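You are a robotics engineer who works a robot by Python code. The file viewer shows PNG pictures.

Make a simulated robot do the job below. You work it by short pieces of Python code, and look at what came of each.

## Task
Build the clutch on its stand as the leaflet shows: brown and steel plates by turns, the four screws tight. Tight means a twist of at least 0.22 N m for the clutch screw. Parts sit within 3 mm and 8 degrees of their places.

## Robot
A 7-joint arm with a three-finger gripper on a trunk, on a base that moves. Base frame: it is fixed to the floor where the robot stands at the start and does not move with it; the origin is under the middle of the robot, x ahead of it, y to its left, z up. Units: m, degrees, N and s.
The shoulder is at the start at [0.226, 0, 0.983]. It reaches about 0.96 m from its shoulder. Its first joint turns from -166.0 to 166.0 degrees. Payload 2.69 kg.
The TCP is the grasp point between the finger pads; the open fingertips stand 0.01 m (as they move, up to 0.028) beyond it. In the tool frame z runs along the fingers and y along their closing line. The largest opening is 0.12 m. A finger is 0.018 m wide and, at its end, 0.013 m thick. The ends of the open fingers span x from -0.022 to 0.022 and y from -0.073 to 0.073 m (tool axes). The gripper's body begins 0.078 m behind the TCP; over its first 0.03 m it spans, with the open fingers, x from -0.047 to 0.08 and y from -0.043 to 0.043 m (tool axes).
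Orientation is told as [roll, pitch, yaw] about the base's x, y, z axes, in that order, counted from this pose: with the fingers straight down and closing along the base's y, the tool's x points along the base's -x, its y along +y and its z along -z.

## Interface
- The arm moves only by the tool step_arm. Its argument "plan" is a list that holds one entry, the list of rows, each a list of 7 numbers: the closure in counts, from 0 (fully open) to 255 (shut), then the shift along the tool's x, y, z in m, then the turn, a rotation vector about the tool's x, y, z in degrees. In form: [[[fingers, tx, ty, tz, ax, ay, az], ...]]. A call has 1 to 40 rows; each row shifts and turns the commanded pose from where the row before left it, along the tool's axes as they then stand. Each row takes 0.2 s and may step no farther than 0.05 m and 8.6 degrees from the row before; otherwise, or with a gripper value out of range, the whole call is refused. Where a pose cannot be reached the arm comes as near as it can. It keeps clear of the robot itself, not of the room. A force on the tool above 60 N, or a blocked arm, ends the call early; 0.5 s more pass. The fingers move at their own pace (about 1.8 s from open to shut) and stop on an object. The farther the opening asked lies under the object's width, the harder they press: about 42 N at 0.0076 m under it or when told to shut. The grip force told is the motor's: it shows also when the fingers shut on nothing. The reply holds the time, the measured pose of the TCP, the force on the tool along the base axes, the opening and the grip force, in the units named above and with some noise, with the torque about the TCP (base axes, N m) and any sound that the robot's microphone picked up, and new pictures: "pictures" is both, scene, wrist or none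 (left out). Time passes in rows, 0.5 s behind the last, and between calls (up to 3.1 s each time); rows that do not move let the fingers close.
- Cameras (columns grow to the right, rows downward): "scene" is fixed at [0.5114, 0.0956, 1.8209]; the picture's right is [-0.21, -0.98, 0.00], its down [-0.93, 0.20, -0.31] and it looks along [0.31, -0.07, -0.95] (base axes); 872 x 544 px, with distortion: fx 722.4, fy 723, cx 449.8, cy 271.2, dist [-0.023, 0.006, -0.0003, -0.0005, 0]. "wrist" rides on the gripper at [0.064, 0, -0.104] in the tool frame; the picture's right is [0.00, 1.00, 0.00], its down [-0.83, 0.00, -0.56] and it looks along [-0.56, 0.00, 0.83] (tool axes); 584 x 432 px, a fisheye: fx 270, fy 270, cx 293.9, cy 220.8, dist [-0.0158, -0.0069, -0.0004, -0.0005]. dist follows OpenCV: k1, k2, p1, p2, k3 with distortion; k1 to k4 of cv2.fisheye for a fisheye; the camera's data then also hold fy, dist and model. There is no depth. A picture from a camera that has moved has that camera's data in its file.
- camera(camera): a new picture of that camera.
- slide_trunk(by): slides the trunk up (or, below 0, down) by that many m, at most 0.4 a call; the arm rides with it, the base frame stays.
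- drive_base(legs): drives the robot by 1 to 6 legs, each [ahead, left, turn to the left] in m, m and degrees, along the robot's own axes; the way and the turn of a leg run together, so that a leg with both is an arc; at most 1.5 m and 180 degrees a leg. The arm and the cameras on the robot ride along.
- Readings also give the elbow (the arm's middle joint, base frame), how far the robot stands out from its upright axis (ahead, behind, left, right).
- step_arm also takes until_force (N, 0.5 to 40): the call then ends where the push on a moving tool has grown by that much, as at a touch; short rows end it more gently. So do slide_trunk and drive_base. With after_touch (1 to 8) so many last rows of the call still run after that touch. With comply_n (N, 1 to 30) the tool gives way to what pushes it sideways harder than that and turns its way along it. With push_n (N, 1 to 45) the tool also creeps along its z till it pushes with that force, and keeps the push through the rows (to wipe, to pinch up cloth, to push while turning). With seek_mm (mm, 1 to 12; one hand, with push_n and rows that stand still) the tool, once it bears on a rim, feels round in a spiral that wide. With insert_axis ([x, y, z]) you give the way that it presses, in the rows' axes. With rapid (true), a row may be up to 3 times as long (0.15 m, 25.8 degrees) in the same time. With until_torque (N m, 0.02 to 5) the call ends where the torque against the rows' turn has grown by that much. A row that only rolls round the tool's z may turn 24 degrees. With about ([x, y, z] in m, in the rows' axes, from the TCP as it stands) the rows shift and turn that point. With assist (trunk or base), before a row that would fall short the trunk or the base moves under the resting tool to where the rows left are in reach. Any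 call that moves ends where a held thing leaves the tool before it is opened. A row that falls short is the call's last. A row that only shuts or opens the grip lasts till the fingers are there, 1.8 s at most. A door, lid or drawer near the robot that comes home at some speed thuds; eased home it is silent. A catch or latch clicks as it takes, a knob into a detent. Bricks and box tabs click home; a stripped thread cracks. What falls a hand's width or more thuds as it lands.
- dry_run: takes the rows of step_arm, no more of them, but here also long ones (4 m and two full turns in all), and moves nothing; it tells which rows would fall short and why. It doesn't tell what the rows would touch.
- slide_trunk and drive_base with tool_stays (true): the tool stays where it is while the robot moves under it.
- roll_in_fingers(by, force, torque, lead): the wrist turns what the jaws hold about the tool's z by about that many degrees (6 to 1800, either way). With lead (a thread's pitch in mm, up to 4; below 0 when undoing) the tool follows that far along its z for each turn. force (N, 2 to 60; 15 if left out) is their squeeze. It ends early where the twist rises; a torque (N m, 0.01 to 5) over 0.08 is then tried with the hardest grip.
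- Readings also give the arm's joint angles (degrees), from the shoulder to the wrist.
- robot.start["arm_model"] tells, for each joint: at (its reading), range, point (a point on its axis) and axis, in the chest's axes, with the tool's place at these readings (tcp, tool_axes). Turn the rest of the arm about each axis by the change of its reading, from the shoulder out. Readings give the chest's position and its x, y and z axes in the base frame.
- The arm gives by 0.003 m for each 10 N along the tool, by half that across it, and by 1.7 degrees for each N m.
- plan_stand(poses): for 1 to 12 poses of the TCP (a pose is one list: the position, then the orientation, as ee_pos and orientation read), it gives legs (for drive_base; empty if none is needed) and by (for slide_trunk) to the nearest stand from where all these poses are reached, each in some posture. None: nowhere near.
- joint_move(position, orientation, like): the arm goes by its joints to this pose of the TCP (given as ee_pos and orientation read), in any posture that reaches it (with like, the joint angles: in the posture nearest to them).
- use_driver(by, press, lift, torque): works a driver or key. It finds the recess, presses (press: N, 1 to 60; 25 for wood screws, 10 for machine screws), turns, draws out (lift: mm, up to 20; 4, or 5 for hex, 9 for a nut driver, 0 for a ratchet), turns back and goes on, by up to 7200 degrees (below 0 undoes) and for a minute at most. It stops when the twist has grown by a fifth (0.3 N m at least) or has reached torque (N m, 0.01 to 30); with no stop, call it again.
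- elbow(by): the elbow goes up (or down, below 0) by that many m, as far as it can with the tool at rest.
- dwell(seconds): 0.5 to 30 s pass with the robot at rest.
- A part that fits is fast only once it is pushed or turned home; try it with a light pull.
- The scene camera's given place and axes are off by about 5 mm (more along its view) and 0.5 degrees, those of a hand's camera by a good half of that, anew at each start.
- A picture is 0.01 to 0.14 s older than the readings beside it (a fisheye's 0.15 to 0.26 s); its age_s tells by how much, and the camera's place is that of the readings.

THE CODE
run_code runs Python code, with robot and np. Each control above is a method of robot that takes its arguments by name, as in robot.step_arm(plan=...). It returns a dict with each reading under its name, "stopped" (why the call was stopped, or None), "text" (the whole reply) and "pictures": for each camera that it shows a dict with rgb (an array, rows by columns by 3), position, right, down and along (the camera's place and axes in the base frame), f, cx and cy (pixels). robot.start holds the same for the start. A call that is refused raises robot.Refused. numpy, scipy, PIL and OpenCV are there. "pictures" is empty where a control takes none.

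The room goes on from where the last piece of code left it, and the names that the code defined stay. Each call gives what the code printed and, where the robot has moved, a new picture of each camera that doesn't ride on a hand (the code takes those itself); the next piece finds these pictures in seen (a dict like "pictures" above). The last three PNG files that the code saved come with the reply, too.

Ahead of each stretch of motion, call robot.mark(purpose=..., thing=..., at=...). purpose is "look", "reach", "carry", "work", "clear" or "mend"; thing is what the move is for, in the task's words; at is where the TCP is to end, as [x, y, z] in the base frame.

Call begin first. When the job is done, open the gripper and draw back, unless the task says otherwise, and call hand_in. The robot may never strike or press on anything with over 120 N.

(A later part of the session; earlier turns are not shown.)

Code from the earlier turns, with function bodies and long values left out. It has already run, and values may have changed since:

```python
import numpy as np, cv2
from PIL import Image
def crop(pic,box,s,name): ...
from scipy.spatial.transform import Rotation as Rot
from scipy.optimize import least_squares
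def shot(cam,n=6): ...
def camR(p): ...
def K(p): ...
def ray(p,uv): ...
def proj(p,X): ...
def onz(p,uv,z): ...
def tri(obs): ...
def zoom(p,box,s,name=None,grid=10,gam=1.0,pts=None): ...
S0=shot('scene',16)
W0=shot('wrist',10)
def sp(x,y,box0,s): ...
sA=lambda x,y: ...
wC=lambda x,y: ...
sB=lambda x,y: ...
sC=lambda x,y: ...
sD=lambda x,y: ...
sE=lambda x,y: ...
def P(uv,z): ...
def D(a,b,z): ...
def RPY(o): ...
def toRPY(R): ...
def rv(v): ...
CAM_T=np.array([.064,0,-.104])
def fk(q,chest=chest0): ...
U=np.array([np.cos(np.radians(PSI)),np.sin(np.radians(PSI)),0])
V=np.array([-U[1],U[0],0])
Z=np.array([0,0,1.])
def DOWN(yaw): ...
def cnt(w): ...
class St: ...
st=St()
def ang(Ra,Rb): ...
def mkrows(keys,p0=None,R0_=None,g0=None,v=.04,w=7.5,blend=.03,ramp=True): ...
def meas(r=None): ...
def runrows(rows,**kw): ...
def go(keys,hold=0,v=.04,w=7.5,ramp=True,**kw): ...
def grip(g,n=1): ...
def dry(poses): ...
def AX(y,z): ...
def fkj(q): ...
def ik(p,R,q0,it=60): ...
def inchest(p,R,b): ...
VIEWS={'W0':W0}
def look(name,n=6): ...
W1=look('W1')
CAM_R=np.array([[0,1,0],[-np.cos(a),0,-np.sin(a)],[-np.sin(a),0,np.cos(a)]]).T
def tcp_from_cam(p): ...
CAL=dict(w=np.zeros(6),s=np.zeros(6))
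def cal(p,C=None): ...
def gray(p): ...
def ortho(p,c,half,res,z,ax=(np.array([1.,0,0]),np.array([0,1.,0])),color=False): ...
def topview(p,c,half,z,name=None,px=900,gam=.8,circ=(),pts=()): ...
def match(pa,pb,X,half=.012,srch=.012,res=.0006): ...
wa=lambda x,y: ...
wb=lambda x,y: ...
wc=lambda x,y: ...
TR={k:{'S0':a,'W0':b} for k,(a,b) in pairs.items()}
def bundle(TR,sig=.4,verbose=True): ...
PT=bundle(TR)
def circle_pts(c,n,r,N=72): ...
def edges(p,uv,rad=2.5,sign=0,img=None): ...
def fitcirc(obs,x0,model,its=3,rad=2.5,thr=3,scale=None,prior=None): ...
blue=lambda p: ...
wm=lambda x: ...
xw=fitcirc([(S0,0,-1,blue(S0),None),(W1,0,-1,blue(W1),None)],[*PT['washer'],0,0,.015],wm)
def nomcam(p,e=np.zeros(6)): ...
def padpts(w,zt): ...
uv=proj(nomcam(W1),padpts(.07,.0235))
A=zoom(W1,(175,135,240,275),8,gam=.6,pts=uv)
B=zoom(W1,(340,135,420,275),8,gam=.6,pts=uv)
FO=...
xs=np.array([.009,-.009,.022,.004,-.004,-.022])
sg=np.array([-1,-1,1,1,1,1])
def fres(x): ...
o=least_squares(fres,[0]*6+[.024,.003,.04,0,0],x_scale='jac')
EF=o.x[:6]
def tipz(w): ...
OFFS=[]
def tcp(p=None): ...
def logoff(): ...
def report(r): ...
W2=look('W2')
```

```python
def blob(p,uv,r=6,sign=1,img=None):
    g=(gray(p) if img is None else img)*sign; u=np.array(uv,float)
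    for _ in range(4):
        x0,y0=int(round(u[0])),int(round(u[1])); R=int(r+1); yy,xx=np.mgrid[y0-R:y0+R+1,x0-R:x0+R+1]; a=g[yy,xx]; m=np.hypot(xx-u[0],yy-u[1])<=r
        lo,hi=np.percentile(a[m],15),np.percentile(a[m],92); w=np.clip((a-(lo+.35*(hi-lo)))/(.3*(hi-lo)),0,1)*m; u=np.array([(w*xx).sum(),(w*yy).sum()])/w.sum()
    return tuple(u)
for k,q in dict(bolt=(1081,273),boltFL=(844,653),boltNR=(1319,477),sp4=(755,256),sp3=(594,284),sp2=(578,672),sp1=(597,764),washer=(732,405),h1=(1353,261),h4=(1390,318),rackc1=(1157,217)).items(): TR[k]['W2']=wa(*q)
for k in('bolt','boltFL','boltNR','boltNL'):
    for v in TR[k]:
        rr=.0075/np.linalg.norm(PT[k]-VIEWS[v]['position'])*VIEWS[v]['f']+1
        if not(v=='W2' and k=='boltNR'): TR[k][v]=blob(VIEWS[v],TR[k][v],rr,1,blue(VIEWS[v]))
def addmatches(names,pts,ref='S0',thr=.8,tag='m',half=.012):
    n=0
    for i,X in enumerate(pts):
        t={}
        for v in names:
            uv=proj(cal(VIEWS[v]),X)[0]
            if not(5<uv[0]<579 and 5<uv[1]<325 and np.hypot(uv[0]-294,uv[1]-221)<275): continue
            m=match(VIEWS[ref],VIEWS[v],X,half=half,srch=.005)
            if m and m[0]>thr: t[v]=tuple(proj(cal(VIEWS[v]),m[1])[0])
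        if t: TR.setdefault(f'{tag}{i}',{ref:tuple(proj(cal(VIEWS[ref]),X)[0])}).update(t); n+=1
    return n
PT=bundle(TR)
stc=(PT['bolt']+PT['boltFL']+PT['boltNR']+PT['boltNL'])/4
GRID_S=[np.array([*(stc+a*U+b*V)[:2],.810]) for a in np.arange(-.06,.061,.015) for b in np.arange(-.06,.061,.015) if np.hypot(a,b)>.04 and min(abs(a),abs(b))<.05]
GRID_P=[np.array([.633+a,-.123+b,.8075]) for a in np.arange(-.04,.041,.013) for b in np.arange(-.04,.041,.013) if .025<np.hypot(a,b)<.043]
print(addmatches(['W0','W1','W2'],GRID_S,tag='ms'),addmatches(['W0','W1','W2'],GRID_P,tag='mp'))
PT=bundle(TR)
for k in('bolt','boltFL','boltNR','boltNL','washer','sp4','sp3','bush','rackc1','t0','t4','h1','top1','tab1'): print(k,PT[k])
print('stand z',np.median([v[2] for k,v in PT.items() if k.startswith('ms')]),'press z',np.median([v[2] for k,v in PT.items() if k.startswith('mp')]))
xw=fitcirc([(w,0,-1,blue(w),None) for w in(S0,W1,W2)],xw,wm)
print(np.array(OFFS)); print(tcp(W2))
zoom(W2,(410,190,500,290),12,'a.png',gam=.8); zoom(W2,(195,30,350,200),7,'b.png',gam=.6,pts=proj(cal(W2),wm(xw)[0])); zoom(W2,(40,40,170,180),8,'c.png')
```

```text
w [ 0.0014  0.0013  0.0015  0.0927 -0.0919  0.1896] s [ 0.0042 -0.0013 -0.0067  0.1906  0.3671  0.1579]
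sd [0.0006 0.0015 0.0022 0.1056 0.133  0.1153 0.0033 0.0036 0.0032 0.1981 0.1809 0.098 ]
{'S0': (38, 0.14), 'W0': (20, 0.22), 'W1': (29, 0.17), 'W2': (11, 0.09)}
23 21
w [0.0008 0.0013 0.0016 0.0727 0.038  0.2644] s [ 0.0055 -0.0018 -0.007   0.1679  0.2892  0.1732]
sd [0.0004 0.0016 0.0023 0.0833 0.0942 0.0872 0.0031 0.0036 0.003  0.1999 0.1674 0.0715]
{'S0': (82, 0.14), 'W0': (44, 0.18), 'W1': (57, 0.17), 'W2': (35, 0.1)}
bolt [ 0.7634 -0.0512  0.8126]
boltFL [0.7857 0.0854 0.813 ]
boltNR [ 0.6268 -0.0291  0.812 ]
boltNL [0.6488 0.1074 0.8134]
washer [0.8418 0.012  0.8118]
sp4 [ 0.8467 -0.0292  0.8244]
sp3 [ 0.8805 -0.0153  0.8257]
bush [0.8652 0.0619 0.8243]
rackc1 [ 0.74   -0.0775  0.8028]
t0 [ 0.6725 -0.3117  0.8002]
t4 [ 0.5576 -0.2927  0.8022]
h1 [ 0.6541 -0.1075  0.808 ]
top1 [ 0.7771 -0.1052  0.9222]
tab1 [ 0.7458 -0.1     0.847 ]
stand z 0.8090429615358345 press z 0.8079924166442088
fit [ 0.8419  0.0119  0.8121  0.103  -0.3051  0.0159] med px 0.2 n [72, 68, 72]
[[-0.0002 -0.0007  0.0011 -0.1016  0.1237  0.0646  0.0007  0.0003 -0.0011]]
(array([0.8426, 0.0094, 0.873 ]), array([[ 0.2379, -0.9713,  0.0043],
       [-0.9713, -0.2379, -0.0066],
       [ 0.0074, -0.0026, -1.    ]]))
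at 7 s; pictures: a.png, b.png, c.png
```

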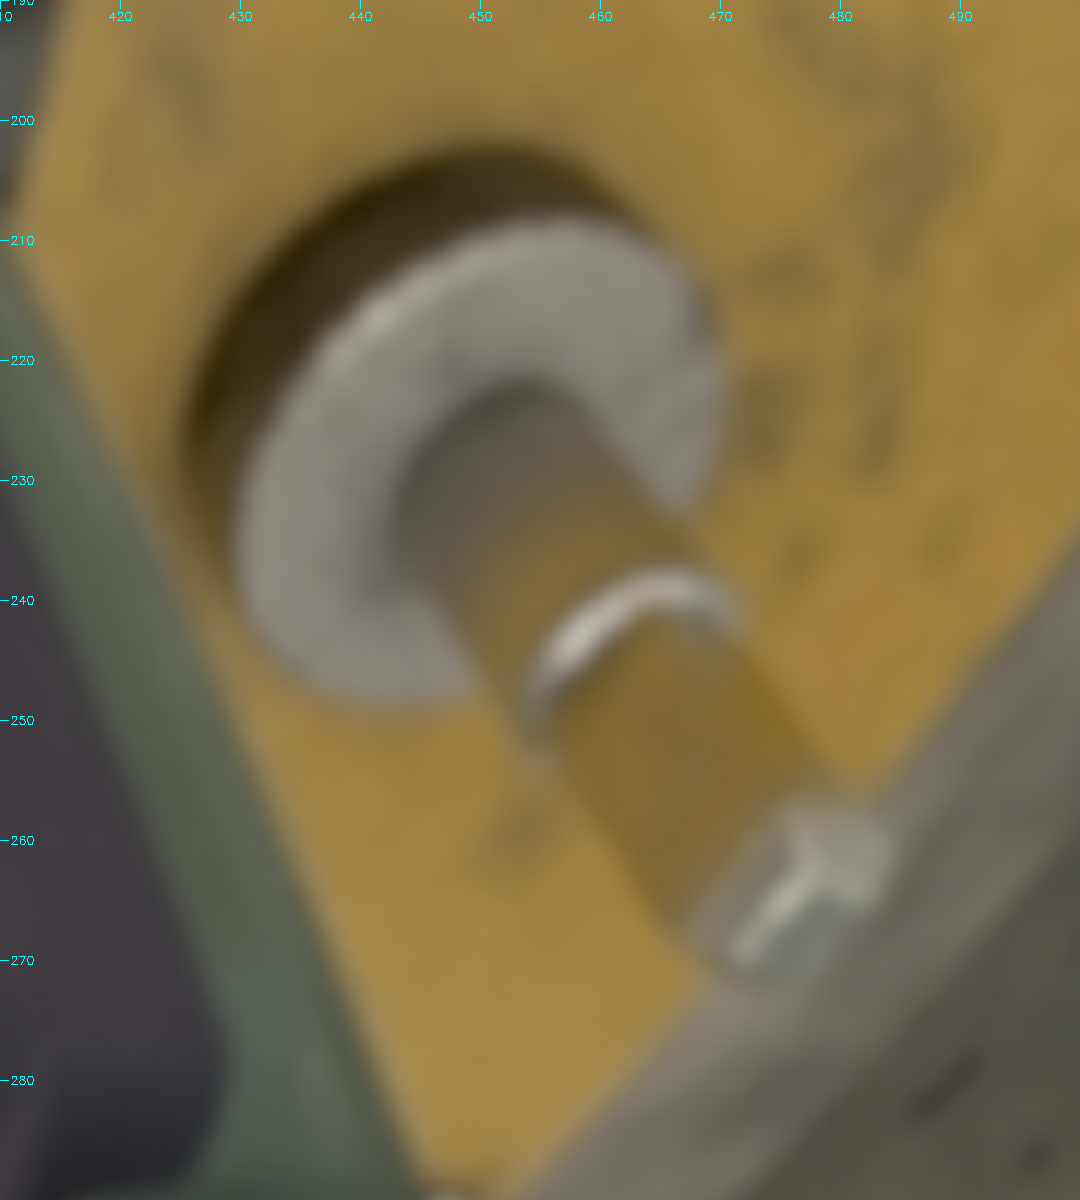

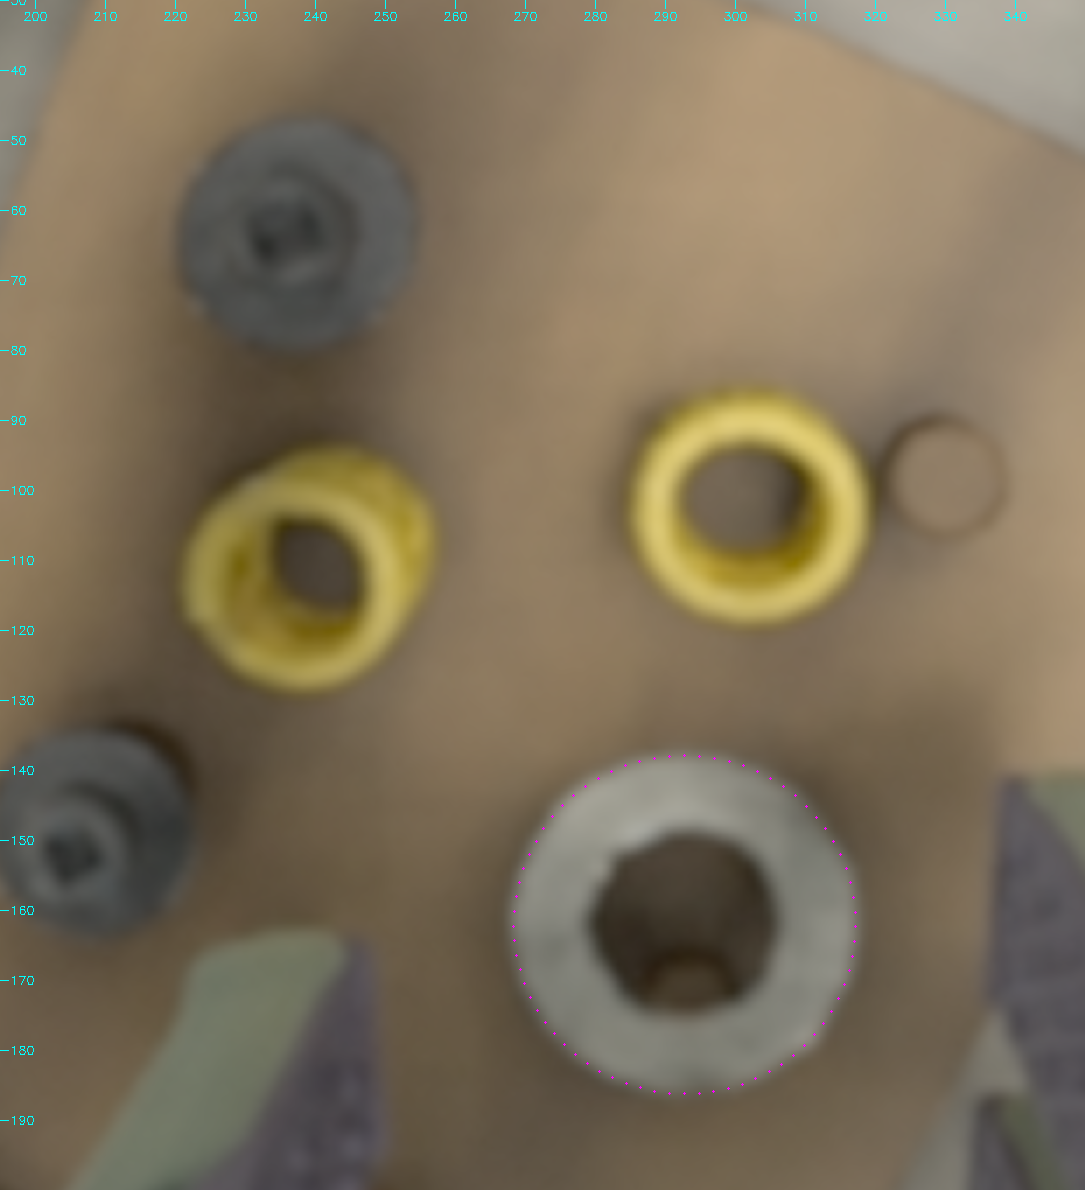

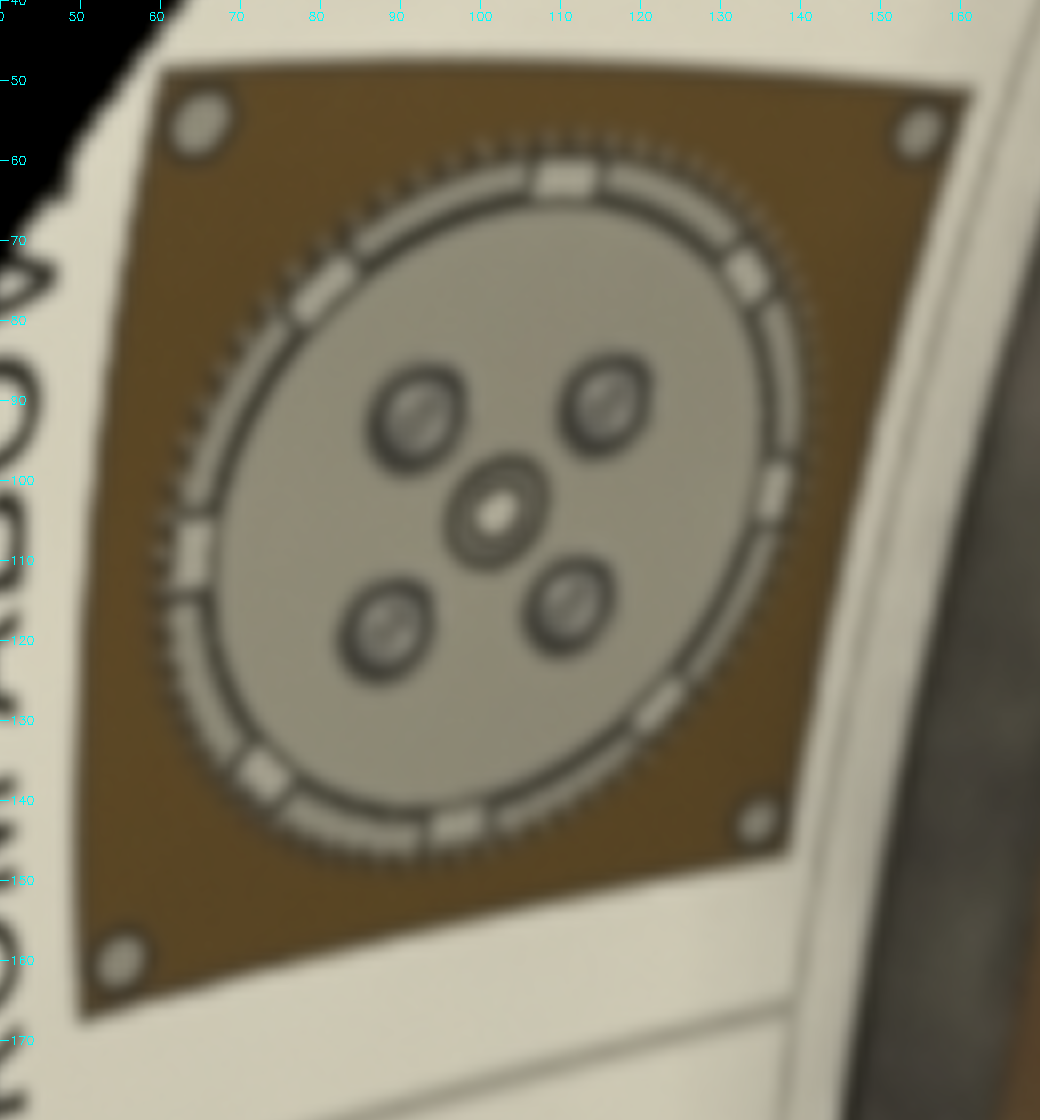

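```python
import inspect
def bundle(TR,sig=.3,verbose=True):
    ks=list(TR); names=sorted({v for k in ks for v in TR[k]})
    idx={v:[i for i,k in enumerate(ks) if v in TR[k]] for v in names}; uv={v:np.array([TR[ks[i]][v] for i in idx[v]]) for v in names}
    X0=np.array([tri([(cal(VIEWS[v]),u) for v,u in TR[k].items()])[0] for k in ks])
    def solveX(C):
        A=np.zeros((len(ks),3,3));b=np.zeros((len(ks),3)); cs={v:cal(VIEWS[v],C) for v in names}
        for v in names:
            d=ray(cs[v],uv[v]); M=np.eye(3)-d[:,:,None]*d[:,None,:]; w=(cs[v]['f']/np.linalg.norm(X0[idx[v]]-cs[v]['position'],axis=1))**2
            A[idx[v]]+=M*w[:,None,None]; b[idx[v]]+=(M@cs[v]['position'])*w[:,None]
        return np.linalg.solve(A,b[...,None])[...,0],cs
    def f(x):
        C=dict(w=x[:6],s=x[6:12]); X,cs=solveX(C)
        return np.r_[np.concatenate([(proj(cs[v],X[idx[v]])-uv[v]).ravel() for v in names])/sig,x[6:12]/np.r_[.004,.004,.008,[.5]*3],fres(x[12:]),(x[:3]-x[12:15])/.0003,(x[3:6]-x[15:18])/.2]
    global XF,EF
    o=least_squares(f,np.r_[CAL['w'],CAL['s'],XF],x_scale='jac',loss='soft_l1')
    CAL['w'],CAL['s'],XF=o.x[:6],o.x[6:12],o.x[12:]; EF=XF[:6]; X,cs=solveX(CAL)
    if verbose:
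        print('w',CAL['w'],'s',CAL['s'],'f',XF); print('sd',np.sqrt(np.diag(np.linalg.inv(o.jac.T@o.jac)))[:12])
        print({v:(len(idx[v]),round(float(np.sqrt(np.mean((proj(cs[v],X[idx[v]])-uv[v])**2))),2)) for v in names})
    return dict(zip(ks,X))
XF=o.x.copy(); PT=bundle(TR)
stc=(PT['bolt']+PT['boltFL']+PT['boltNR']+PT['boltNL'])/4; print('stand',stc, 'psi',np.degrees(np.arctan2(*(PT['bolt']+PT['boltFL']-PT['boltNR']-PT['boltNL'])[1::-1])))
print('stand z',np.median([v[2] for k,v in PT.items() if k.startswith('ms')]),'table',np.mean([PT[f't{i}'][2] for i in range(8)]))
def onaxis(p,uv,c):
    cc=cal(p); d=ray(cc,uv)[0]; t=(np.array(c[:2])-cc['position'][:2])@d[:2]/(d[:2]@d[:2]); X=cc['position']+t*d; return X[2],np.linalg.norm(X[:2]-c[:2])
cm=lambda x:[circle_pts(x[:3],[0,0,1],x[3])]
xc=fitcirc([(W2,0,-1,blue(W2),None),(S0,0,-1,blue(S0),None)],[*stc[:2],.818,.0195],cm)
print('top',tri([(cal(S0),sB(1085,343)),(cal(W2),(477.3,267.3))]))
print('shoulder',onaxis(W2,(463.5,247.5),stc))
xw=fitcirc([(w,0,-1,blue(w),None) for w in(S0,W1,W2)],xw,wm)
print('tcp',tcp(W2)[0],toRPY(tcp(W2)[1]))
print('board z',[tri([(cal(S0),sD(*a)),(cal(W2),wa(*b))]) for a,b in[((1441,557),(975,186)),((73,629),(621,826))]])
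print('peg',tri([(cal(S0),sD(1280,424)),(cal(W2),sp(945,479,(195,30),7))]))
pts=np.vstack([circle_pts([*stc[:2],z],Z,r,40) for z,r in[(xc[2],.0195),(xc[2],.008),(.841,.008)]]+[[np.r_[stc[:2],z]+a*U*h+b*V*h for a in(-1,1) for b in(-1,1)] for z,h in[(.841,.0055),(.863,.0055),(.868,.004)]])
zoom(W2,(410,190,500,290),12,'a.png',gam=.8,pts=proj(cal(W2),pts))
```

```text
w [0.0006 0.0015 0.0018 0.0754 0.0986 0.2785] s [ 0.0059 -0.0028 -0.0063  0.1108  0.2568  0.1608] f [ 0.0006  0.0017  0.0019 -0.0944  0.1216 -0.0444  0.0261  0.0018  0.0459  0.0006  0.    ]
sd [0.0003 0.0006 0.0009 0.0687 0.0705 0.0702 0.0025 0.0036 0.0015 0.1975 0.1361 0.0585]
{'S0': (82, 0.14), 'W0': (44, 0.18), 'W1': (57, 0.17), 'W2': (35, 0.11)}
stand [0.7063 0.0283 0.8129] psi -9.136782604102144
stand z 0.8092421791200255 table 0.8015698552263467
fit [0.7063 0.0283 0.8196 0.0193] med px 0.19 n [62, 72]
top (array([0.7061, 0.0281, 0.8663]), [0.0, 0.0])
shoulder (np.float64(0.8438369620280476), np.float64(9.649208765300538e-05))
fit [ 0.8419  0.012   0.8122  0.1044 -0.3053  0.0158] med px 0.19 n [72, 68, 72]
tcp [0.8425 0.0099 0.8727] [ -0.0426   0.4459 103.8835]
board z [(array([ 0.7964, -0.0618,  0.8037]), [0.0, 0.0]), (array([0.8431, 0.2236, 0.8023]), [0.0001, 0.0001])]
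peg (array([ 0.8302, -0.0343,  0.8113]), [0.0001, 0.0001])
at 7 s; pictures: a.png
```

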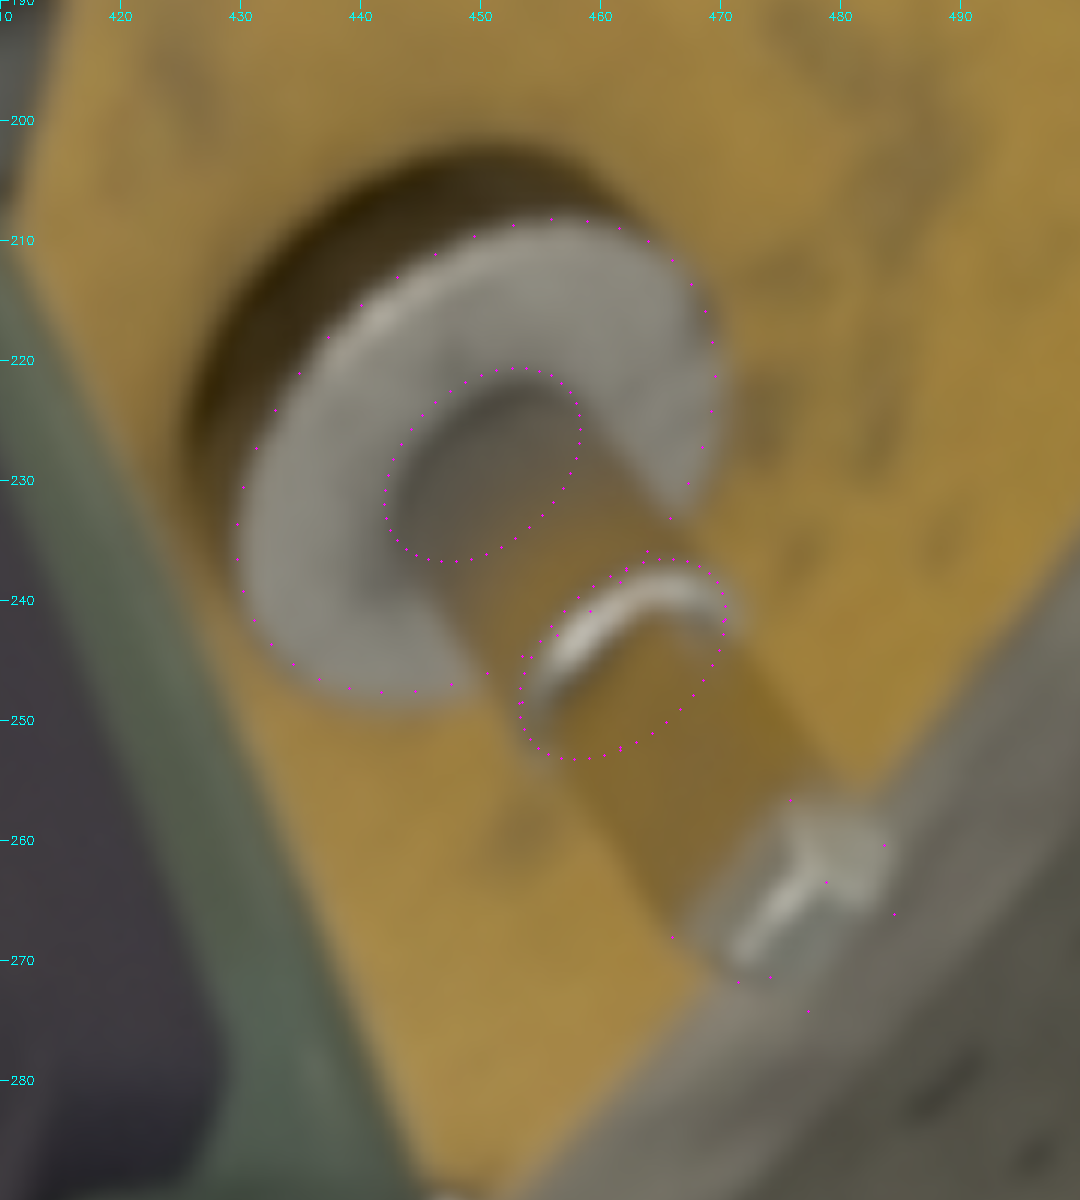

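```python
def rebase(): st.p,st.R=tcp()
def runrows(rows,**kw):
    r=robot.step_arm(plan=[rows],**kw); st.r=r; st.log.append({k:v for k,v in r.items() if k!='pictures'})
    for q in rows:
        st.p=st.p+st.R@np.array(q[1:4]); st.R=st.R@rv(q[4:7]); st.g=q[0]
    report(r)
    if r['stopped'] or any(k in kw for k in('push_n','comply_n')): rebase()
    return r
STC=np.array([.7063,.0283,0])
rebase(); wp=np.array([xw[0],xw[1],.835])
r=go([(wp+Z*.015,DOWN(107),cnt(.044)),(wp,DOWN(107),cnt(.042),.012)])
if not r['stopped']: r=grip(cnt(.027))
W3=look('W3'); zoom(W3,(200,110,400,280),6,'a.png',gam=.7,pts=proj(cal(W3),wm(xw)[0]))
```

```text
t 7.7 tcp [0.8411 0.0123 0.8341] [  0.2   -0.21 106.98] -cmd mm [-0.8  0.3 -0.9] F [0.5, 0.0, 0.5] T [0.01, -0.02, 0.01] open 0.0416 gf 0.1 stop None
   read [0.8395, 0.0137, 0.8348] [0.1, -0.4, 107.0] q [-47.8, 104.2, 91.0, 91.6, 75.9, 89.0, 29.5] elb z 1.0684 {"joints allow a turn about the tool's z of": [140.0, -210.0]}
t 8.5 tcp [0.8411 0.0122 0.8341] [  0.21  -0.21 106.97] -cmd mm [-0.8  0.2 -0.9] F [0.2, -0.4, 0.6] T [-0.01, -0.01, -0.05] open 0.0315 gf 15.9 stop None
   read [0.8396, 0.0137, 0.8348] [0.1, -0.4, 107.0] q [-47.8, 104.2, 91.0, 91.6, 75.9, 89.0, 29.5] elb z 1.0684 {'mean force': [-0.3, 0.27, 0.12], "joints allow a turn about the tool's z of": [140.0, -210.0]}
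at 9 s; pictures: scene, a.png
```

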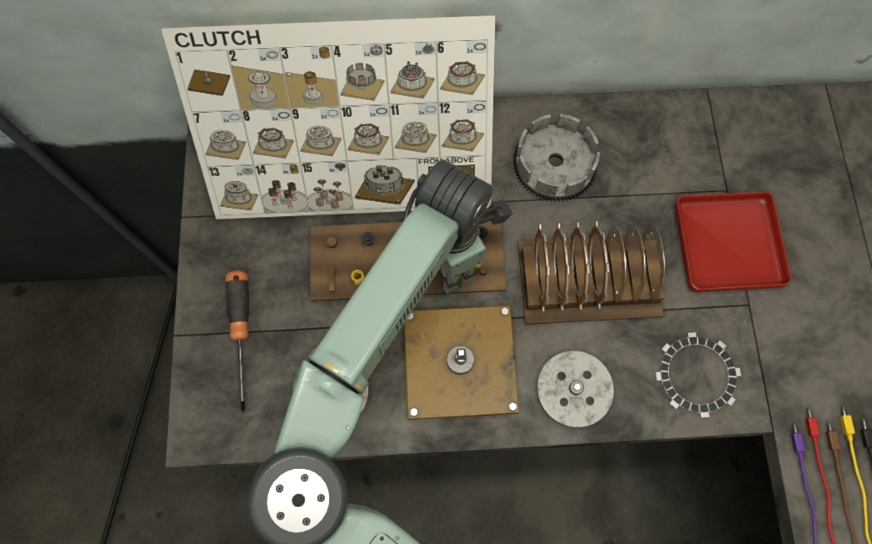

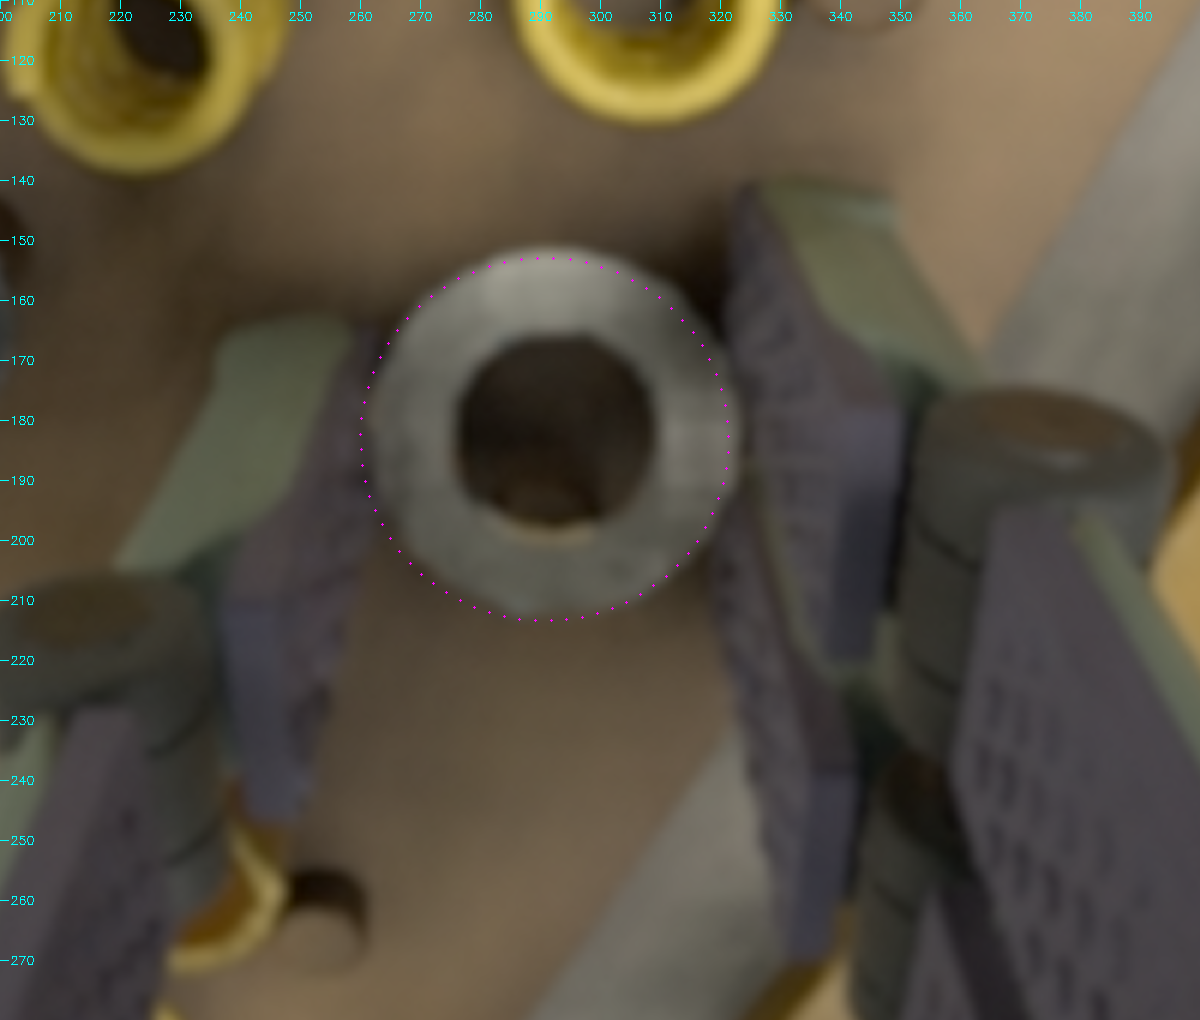

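```python
def inhand(p,x0,r,sign=-1,img=None,rin=None,mask=None,rad=3,thr=3,prior=None):
    tp,tR=tcp(p)
    m=lambda x:[circle_pts(x[:3],[x[3],x[4],1],rr)@tR.T+tp for rr in([r] if rin is None else [r,rin])]
    img=blue(p) if img is None else img
    mk=None if mask is None else (lambda X,uv:mask((X-tp)@tR))
    obs=[(p,0,sign,img,mk)]+([(p,1,-sign,img,mk)] if rin else [])
    x=fitcirc(obs,x0,m,rad=rad,thr=thr,prior=prior); return x,np.vstack([proj(cal(p),q) for q in m(x)])
tp,tR=tcp(W3); c0=tR.T@(xw[:3]-tp); n0=tR.T@np.array([xw[3],xw[4],1]); print(c0,n0/n0[2])
xh,uv=inhand(W3,[*c0,*(n0/n0[2])[:2]],.0158,prior=lambda x:(x[3:5]-(n0/n0[2])[:2])/.02)
def rot_to(a,b):
    a=a/np.linalg.norm(a);b=b/np.linalg.norm(b); k=np.cross(a,b); s=np.linalg.norm(k)
    return np.eye(3) if s<1e-9 else Rot.from_rotvec(k/s*np.arctan2(s,a@b)).as_matrix()
def holdpose(c,n,target,yaw):
    R=DOWN(yaw); R=rot_to(R@np.array(n,float),-Z)@R; return np.array(target)-R@np.array(c),R
robot.mark(purpose='carry',thing='washer',at=[.706,.02,.85])
pp,Rp=holdpose(xh[:3],[xh[3],xh[4],1],STC+Z*.876,107); print(pp,toRPY(Rp))
rebase()
r=go([(st.p+Z*.045,None,None),(pp+[.04,0,.012],Rp,None),(pp,Rp,None,.02)],hold=1)
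W4=look('W4')
xh2,uv=inhand(W4,xh,.0158,prior=lambda x:(x[3:5]-xh[3:5])/.02)
sq=lambda z,h:np.array([np.r_[STC[:2],z]+U*h*a+V*h*b for a,b in[(t,s) for t in np.linspace(-1,1,5) for s in(-1,1)]+[(s,t) for t in np.linspace(-1,1,5) for s in(-1,1)]])
zoom(W4,(220,110,370,250),8,'a.png',gam=.8,pts=np.vstack([uv,proj(cal(W4),sq(.8663,.004)),proj(cal(W4),circle_pts(STC+Z*.8196,Z,.0193))]))
```

```text
[ 0.0005 -0.0008  0.0219] [-0.3185  0.0071  1.    ]
fit [ 0.0014  0.0001  0.0214 -0.3198  0.0076] med px 0.2 n [72]
[0.704  0.0358 0.896 ] [ -0.4349  17.7322 106.9322]
t 10.5 tcp [0.7029 0.0361 0.8967] [ -0.64  17.84 107.05] -cmd mm [-1.   0.3  0.7] F [1.0, -0.8, -0.1] T [0.01, 0.01, -0.05] open 0.0315 gf 16.2 stop None
   read [0.7034, 0.0366, 0.8967] [-0.8, 17.6, 106.9] q [-76.9, 99.9, 73.5, 120.1, 65.7, 82.8, 26.8] elb z 1.0539 {"joints allow a turn about the tool's z of": [150.0, -80.0]}
fit [ 0.0009  0.0002  0.0223 -0.3192  0.0096] med px 0.1 n [72]
at 11 s; pictures: scene, a.png
```

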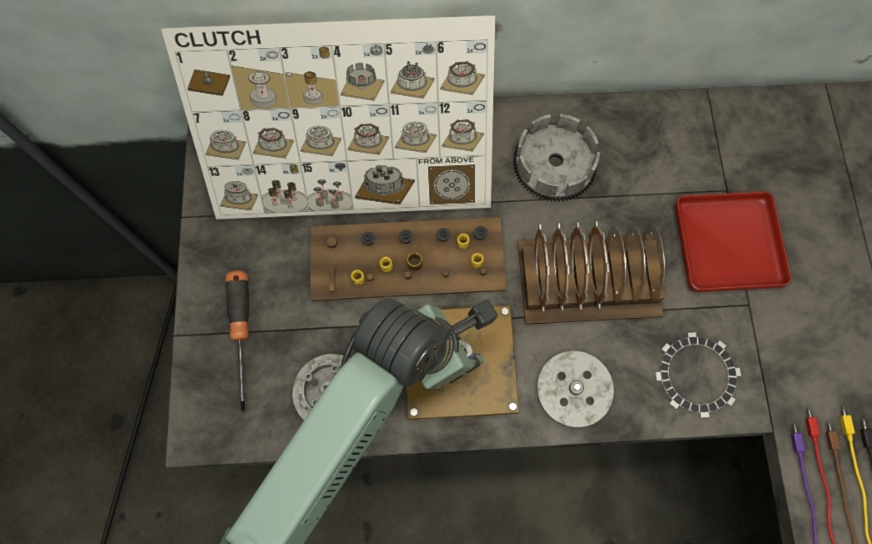

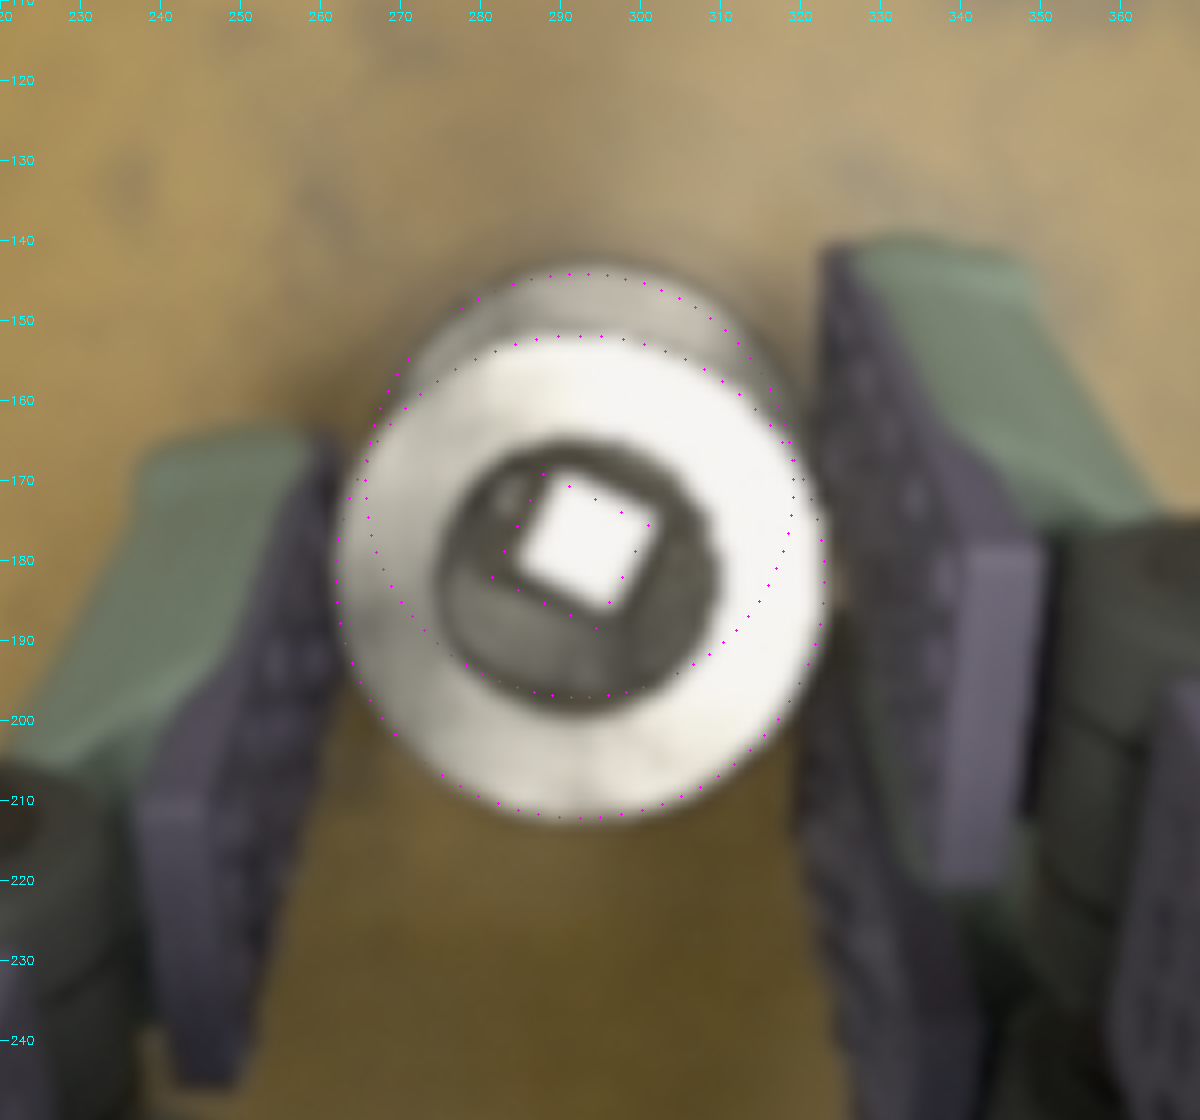

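```python
TR['top']={'S0':blob(S0,sB(1085,343),4.2,1,blue(S0)),'W2':(477.3,267.3),'W4':blob(W4,(293.3,177.3),11,1,blue(W4))}
def addbolts(v):
    p=VIEWS[v]
    for k in('bolt','boltFL','boltNR','boltNL'):
        uv=proj(cal(p),PT[k])[0]; rr=.0075/np.linalg.norm(PT[k]-p['position'])*p['f']+1
        if not(rr+3<uv[0]<580-rr and rr+3<uv[1]<320 and np.hypot(uv[0]-294,uv[1]-221)<270): continue
        b=blob(p,uv,rr,1,blue(p)); c=blue(p)[int(b[1]),int(b[0])]
        if np.hypot(*(np.array(b)-uv))<3 and c>110: TR[k][v]=b; print(v,k,np.array(b)-uv)
addbolts('W4'); addbolts('W3')
print(addmatches(['W3','W4'],GRID_S,tag='ms'))
PT=bundle(TR)
stc=(PT['bolt']+PT['boltFL']+PT['boltNR']+PT['boltNL'])/4; print(stc,PT['top'],np.median([v[2] for k,v in PT.items() if k.startswith('ms')]))
for v in TR['top']: print(v,proj(cal(VIEWS[v]),PT['top'])[0]-TR['top'][v])
xh2,uv=inhand(W4,xh2,.0158,prior=lambda x:(x[3:5]-xh[3:5])/.02)
tp,tR=tcp(W4); print('washer',tp+tR@xh2[:3],'shaft by this view',onz(cal(W4),TR['top']['W4'],PT['top'][2]))
print(np.array(OFFS))
zoom(W4,(0,0,584,345),2.5,'a.png',grid=20,pts=proj(cal(W4),list(PT.values())))
```

```text
W4 bolt [ 1.5029 -0.8502]
W4 boltFL [ 1.8411 -0.5299]
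W4 boltNR [ 2.0323 -1.0128]
W4 boltNL [ 1.6147 -0.9483]
W3 bolt [-0.1836 -1.3036]
W3 boltFL [ 0.4597 -1.1995]
25
w [-0.0001  0.0054 -0.005   0.4012  0.1376  0.6273] s [ 0.0133 -0.0057 -0.0185  0.056  -0.0907  0.4031] f [ 0.0002  0.0055 -0.0037  0.1062  0.2936 -0.0439  0.0205  0.0016  0.0464  0.0009 -0.0059]
sd [0.0003 0.0005 0.0006 0.061  0.0556 0.0588 0.003  0.0039 0.0014 0.2128 0.1649 0.0555]
{'S0': (87, 0.19), 'W0': (44, 0.2), 'W1': (57, 0.2), 'W2': (36, 0.33), 'W3': (23, 0.36), 'W4': (19, 0.21)}
[0.7054 0.028  0.8189] [0.7054 0.0283 0.873 ] 0.8155925131625467
S0 [-0.9328 -0.0473]
W2 [ 0.2893 -0.2027]
W4 [ 0.0235 -0.1594]
fit [ 0.0013  0.0001  0.0157 -0.3192  0.0097] med px 0.1 n [72]
washer [0.7054 0.0299 0.8833] shaft by this view [[0.7054 0.0284 0.873 ]]
[[-0.0002 -0.0007  0.0011 -0.1016  0.1237  0.0646  0.0007  0.0003 -0.0011]
 [-0.0012  0.0011 -0.0005 -0.0604 -0.0192  0.2621 -0.0014  0.0008  0.0005]
 [-0.0013  0.001  -0.0005 -0.0541 -0.0198  0.2541 -0.0013  0.0009  0.0005]
 [ 0.0002 -0.0006  0.0001 -0.0476 -0.0655  0.4302  0.0006 -0.0001  0.    ]]
at 11 s; pictures: a.png
```

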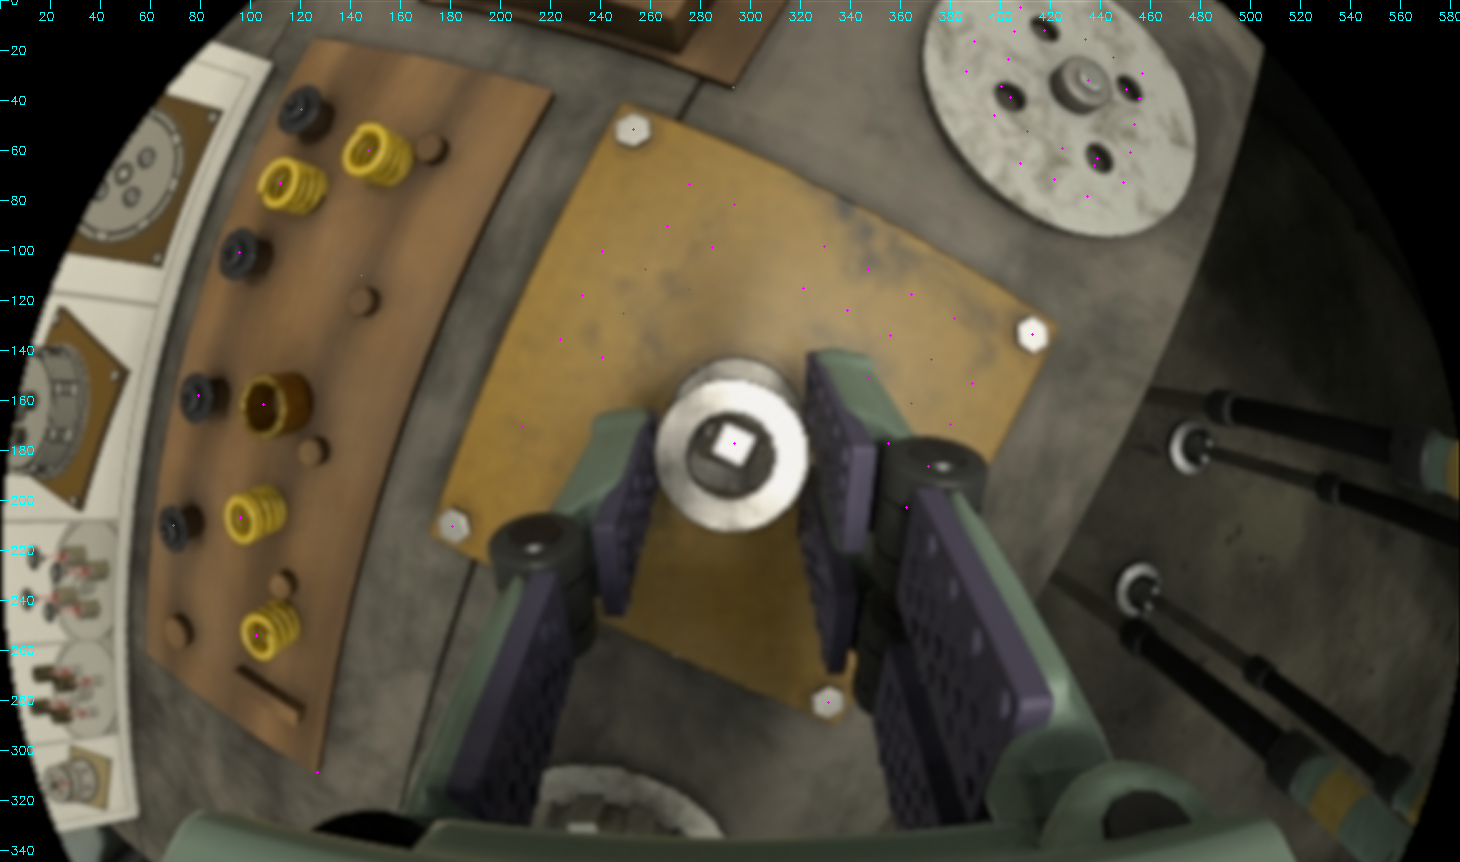

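```python
PV={}
def cal(p,C=None,pv=None):
    C=C or CAL; e=C['w'] if p['model']=='fisheye' else C['s']
    R=camR(p); q=dict(p); pos=p['position']+R@e[:3]; R=R@rv(e[3:])
    d=p.get('pv') if pv is None else pv
    if d is not None:
        piv=pos+R@np.array([0,0,.0]); pos=pos+d[:3]; R=rv(d[3:])@R
    q['position']=pos; q['right'],q['down'],q['along']=R.T; return q
def bundle(TR,sig=.25,sp_=.0005,sr=.15,verbose=True):
    global XF,EF
    ks=list(TR); names=sorted({v for k in ks for v in TR[k]}); wn=[v for v in names if v[0]=='W']
    idx={v:[i for i,k in enumerate(ks) if v in TR[k]] for v in names}; uv={v:np.array([TR[ks[i]][v] for i in idx[v]]) for v in names}
    X0=np.array([tri([(cal(VIEWS[v]),u) for v,u in TR[k].items()])[0] for k in ks])
    light={v:{k:x for k,x in VIEWS[v].items() if k not in('rgb','f32')} for v in names}
    def solveX(x):
        C=dict(w=x[:6],s=x[6:12]); pv=dict(zip(wn,x[23:].reshape(-1,6)))
        A=np.zeros((len(ks),3,3));b=np.zeros((len(ks),3)); cs={v:cal(light[v],C,pv.get(v)) for v in names}
        for v in names:
            d=ray(cs[v],uv[v]); M=np.eye(3)-d[:,:,None]*d[:,None,:]; w=(cs[v]['f']/np.linalg.norm(X0[idx[v]]-cs[v]['position'],axis=1))**2
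            A[idx[v]]+=M*w[:,None,None]; b[idx[v]]+=(M@cs[v]['position'])*w[:,None]
        return np.linalg.solve(A,b[...,None])[...,0],cs
    def f(x):
        X,cs=solveX(x); r=np.concatenate([(proj(cs[v],X[idx[v]])-uv[v]).ravel() for v in names])/sig; r=np.sign(r)*np.sqrt(2*(np.sqrt(1+r*r)-1))
        return np.r_[r,x[6:12]/np.r_[.004,.004,.008,[.5]*3],fres(x[12:23]),(x[:3]-x[12:15])/.0003,(x[3:6]-x[15:18])/.2,(x[23:].reshape(-1,6)/np.r_[[sp_]*3,[sr]*3]).ravel()]
    x0=np.r_[CAL['w'],CAL['s'],XF,np.concatenate([VIEWS[v].get('pv',np.zeros(6)) for v in wn])]
    o=least_squares(f,x0,x_scale='jac',max_nfev=15)
    CAL['w'],CAL['s'],XF=o.x[:6],o.x[6:12],o.x[12:23]; EF=XF[:6]; X,cs=solveX(o.x)
    for v,d in zip(wn,o.x[23:].reshape(-1,6)): VIEWS[v]['pv']=d
    if verbose:
        print('w',CAL['w'],'s',CAL['s'],'f',XF)
        for v in names: print(v,len(idx[v]),round(float(np.sqrt(np.mean((proj(cs[v],X[idx[v]])-uv[v])**2))),2),VIEWS[v].get('pv'))
    return dict(zip(ks,X))
CAL['w']=np.array([.0006,.0015,.0018,.075,.1,.28]); CAL['s']=np.array([.0059,-.0028,-.0063,.11,.257,.16]); XF=np.array([.0006,.0017,.0019,-.09,.12,-.04,.0261,.0018,.0459,.0006,0]); EF=XF[:6]
PT=bundle(TR)
stc=(PT['bolt']+PT['boltFL']+PT['boltNR']+PT['boltNL'])/4; print(stc,PT['top'],np.median([v[2] for k,v in PT.items() if k.startswith('ms')]))
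xh2,uv=inhand(W4,[.0009,.0002,.0223,-.32,.01],.0158,prior=lambda x:(x[3:5]-xh[3:5])/.02)
tp,tR=tcp(W4); print('washer',tp+tR@xh2[:3],'shaft by this view',onz(cal(W4),TR['top']['W4'],PT['top'][2]))
```

```text
w [0.0006 0.0018 0.0022 0.0054 0.0127 0.0232] s [ 0.0042 -0.0019 -0.0056  0.1527  0.3274 -0.1104] f [ 0.0006  0.0019  0.0022 -0.0523  0.1312 -0.0826  0.026   0.0018  0.0459  0.0005 -0.0001]
S0 87 0.13 None
W0 44 0.19 [ 0.0001 -0.0001  0.0003  0.0042  0.0049  0.0031]
W1 57 0.17 [-0.0004  0.0002 -0.0004 -0.0508  0.0552  0.0718]
W2 36 0.08 [ 0.0002 -0.0002  0.0003 -0.0595  0.0851  0.0857]
W3 23 0.07 [-0.0002  0.0002  0.0002  0.0425  0.0639 -0.1028]
W4 19 0.12 [ 0.0003  0.0001 -0.0004  0.0829 -0.1811 -0.089 ]
[0.7063 0.0282 0.8124] [0.7062 0.028  0.8664] 0.8090887152679667
fit [ 0.0007  0.0002  0.0225 -0.3192  0.0095] med px 0.1 n [72]
washer [0.7061 0.0297 0.875 ] shaft by this view [[0.7063 0.0281 0.8664]]
at 11 s; pictures: none, as the robot has not moved
```

```python
st.p,st.R=tp,tR
d=np.array([.0002,-.0016,0]); p0=st.p+d
r=go([(p0-Z*.004,None,None,.005),(p0-Z*.045,None,None,.005)],ramp=False,until_force=3)
W5=look('W5',3); zoom(W5,(220,110,370,250),6,'a.png',gam=.8)
tp,tR=tcp(W5); print('washer at',tp+tR@xh2[:3])
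```

```text
t 12.7 tcp [0.704  0.0343 0.8681] [ -0.86  17.64 107.08] -cmd mm [ 0.1 -0.9 16.9] F [0.3, 0.5, 1.0] T [0.02, 0.0, 0.03] open 0.0315 gf 16.1 stop stopped in row 9: the force on the tool changed by as much as was asked; the commanded pose now lies on the row's line, as far along as the tool got
   read [0.7053, 0.0354, 0.8675] [-0.8, 17.5, 106.9] q [-76.9, 98.1, 76.8, 121.8, 69.0, 80.6, 26.4] elb z 1.0381 {"joints allow a turn about the tool's z of": [150.0, -100.0], 'stopped in row 9': "the force on the tool changed by as much as was asked; the commanded pose now lies on the row's line, as far along as the tool got"}
washer at [0.7064 0.0272 0.8469]
at 13 s; pictures: scene, a.png
```

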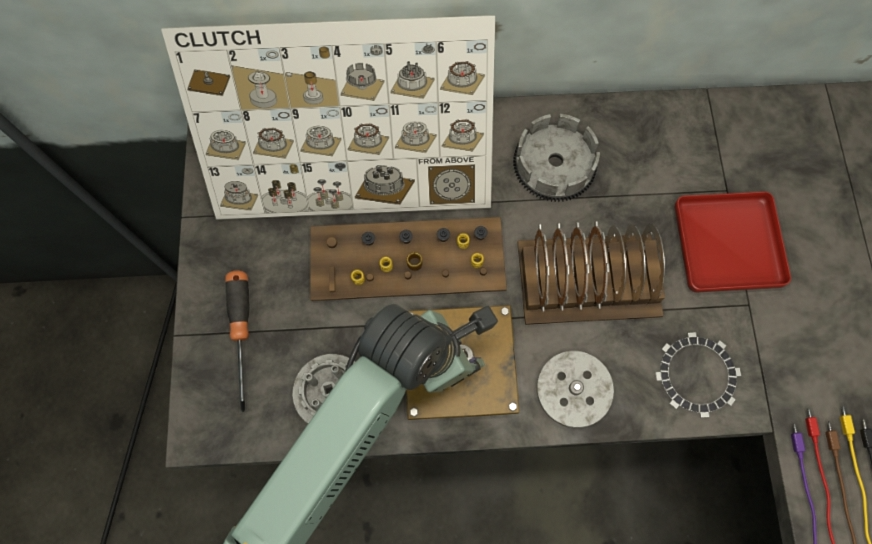

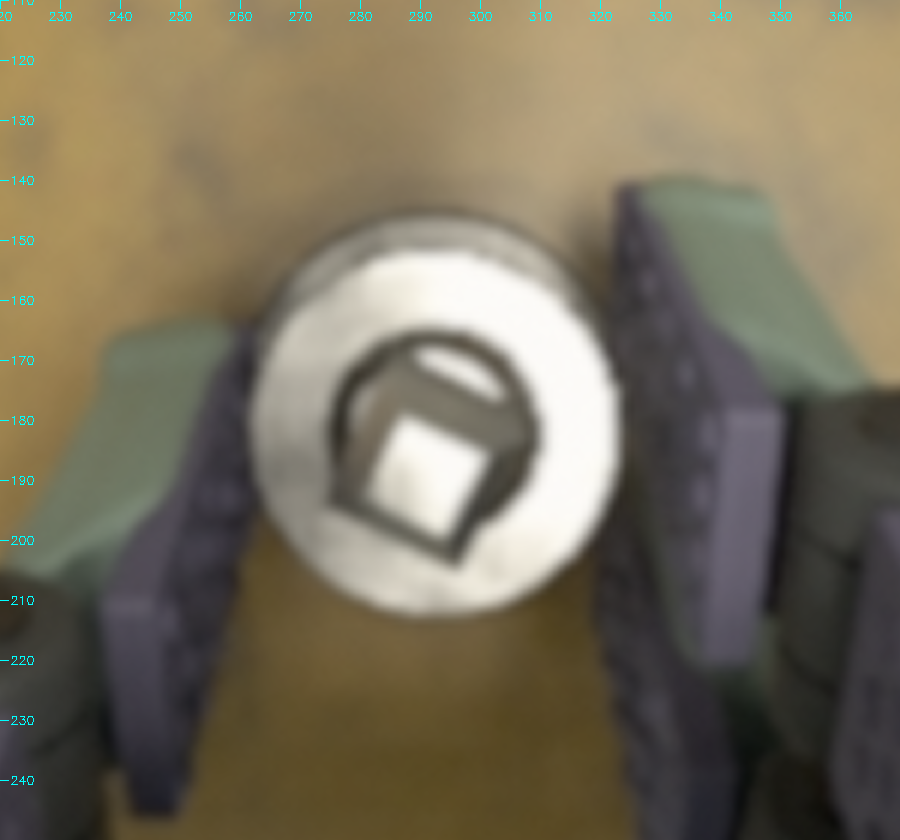

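```python
rebase(); p0=st.p+[0,.0009,0]
r=go([(p0,None,None,.001),(p0-Z*.0165,None,None,.004)],ramp=False,until_force=4)
W5=look('W5',3); zoom(W5,(220,110,370,250),6,'a.png',gam=.8)
tp,tR=tcp(W5); print('washer at',tp+tR@xh2[:3])
```

```text
t 14.2 tcp [0.7039 0.0354 0.8601] [ -0.84  17.62 107.02] -cmd mm [-0.1  0.1  8.5] F [1.2, 0.7, 0.2] T [0.01, -0.02, 0.02] open 0.0315 gf 16.0 stop stopped in row 5: the force on the tool changed by as much as was asked; the commanded pose now lies on the row's line, as far along as the tool got
   read [0.7031, 0.0353, 0.8616] [-0.8, 17.5, 106.9] q [-77.0, 97.7, 77.4, 122.1, 69.6, 80.2, 26.5] elb z 1.0395 {"joints allow a turn about the tool's z of": [150.0, -110.0], 'stopped in row 5': "the force on the tool changed by as much as was asked; the commanded pose now lies on the row's line, as far along as the tool got"}
washer at [0.7063 0.0282 0.8389]
at 14 s; pictures: scene, a.png
```

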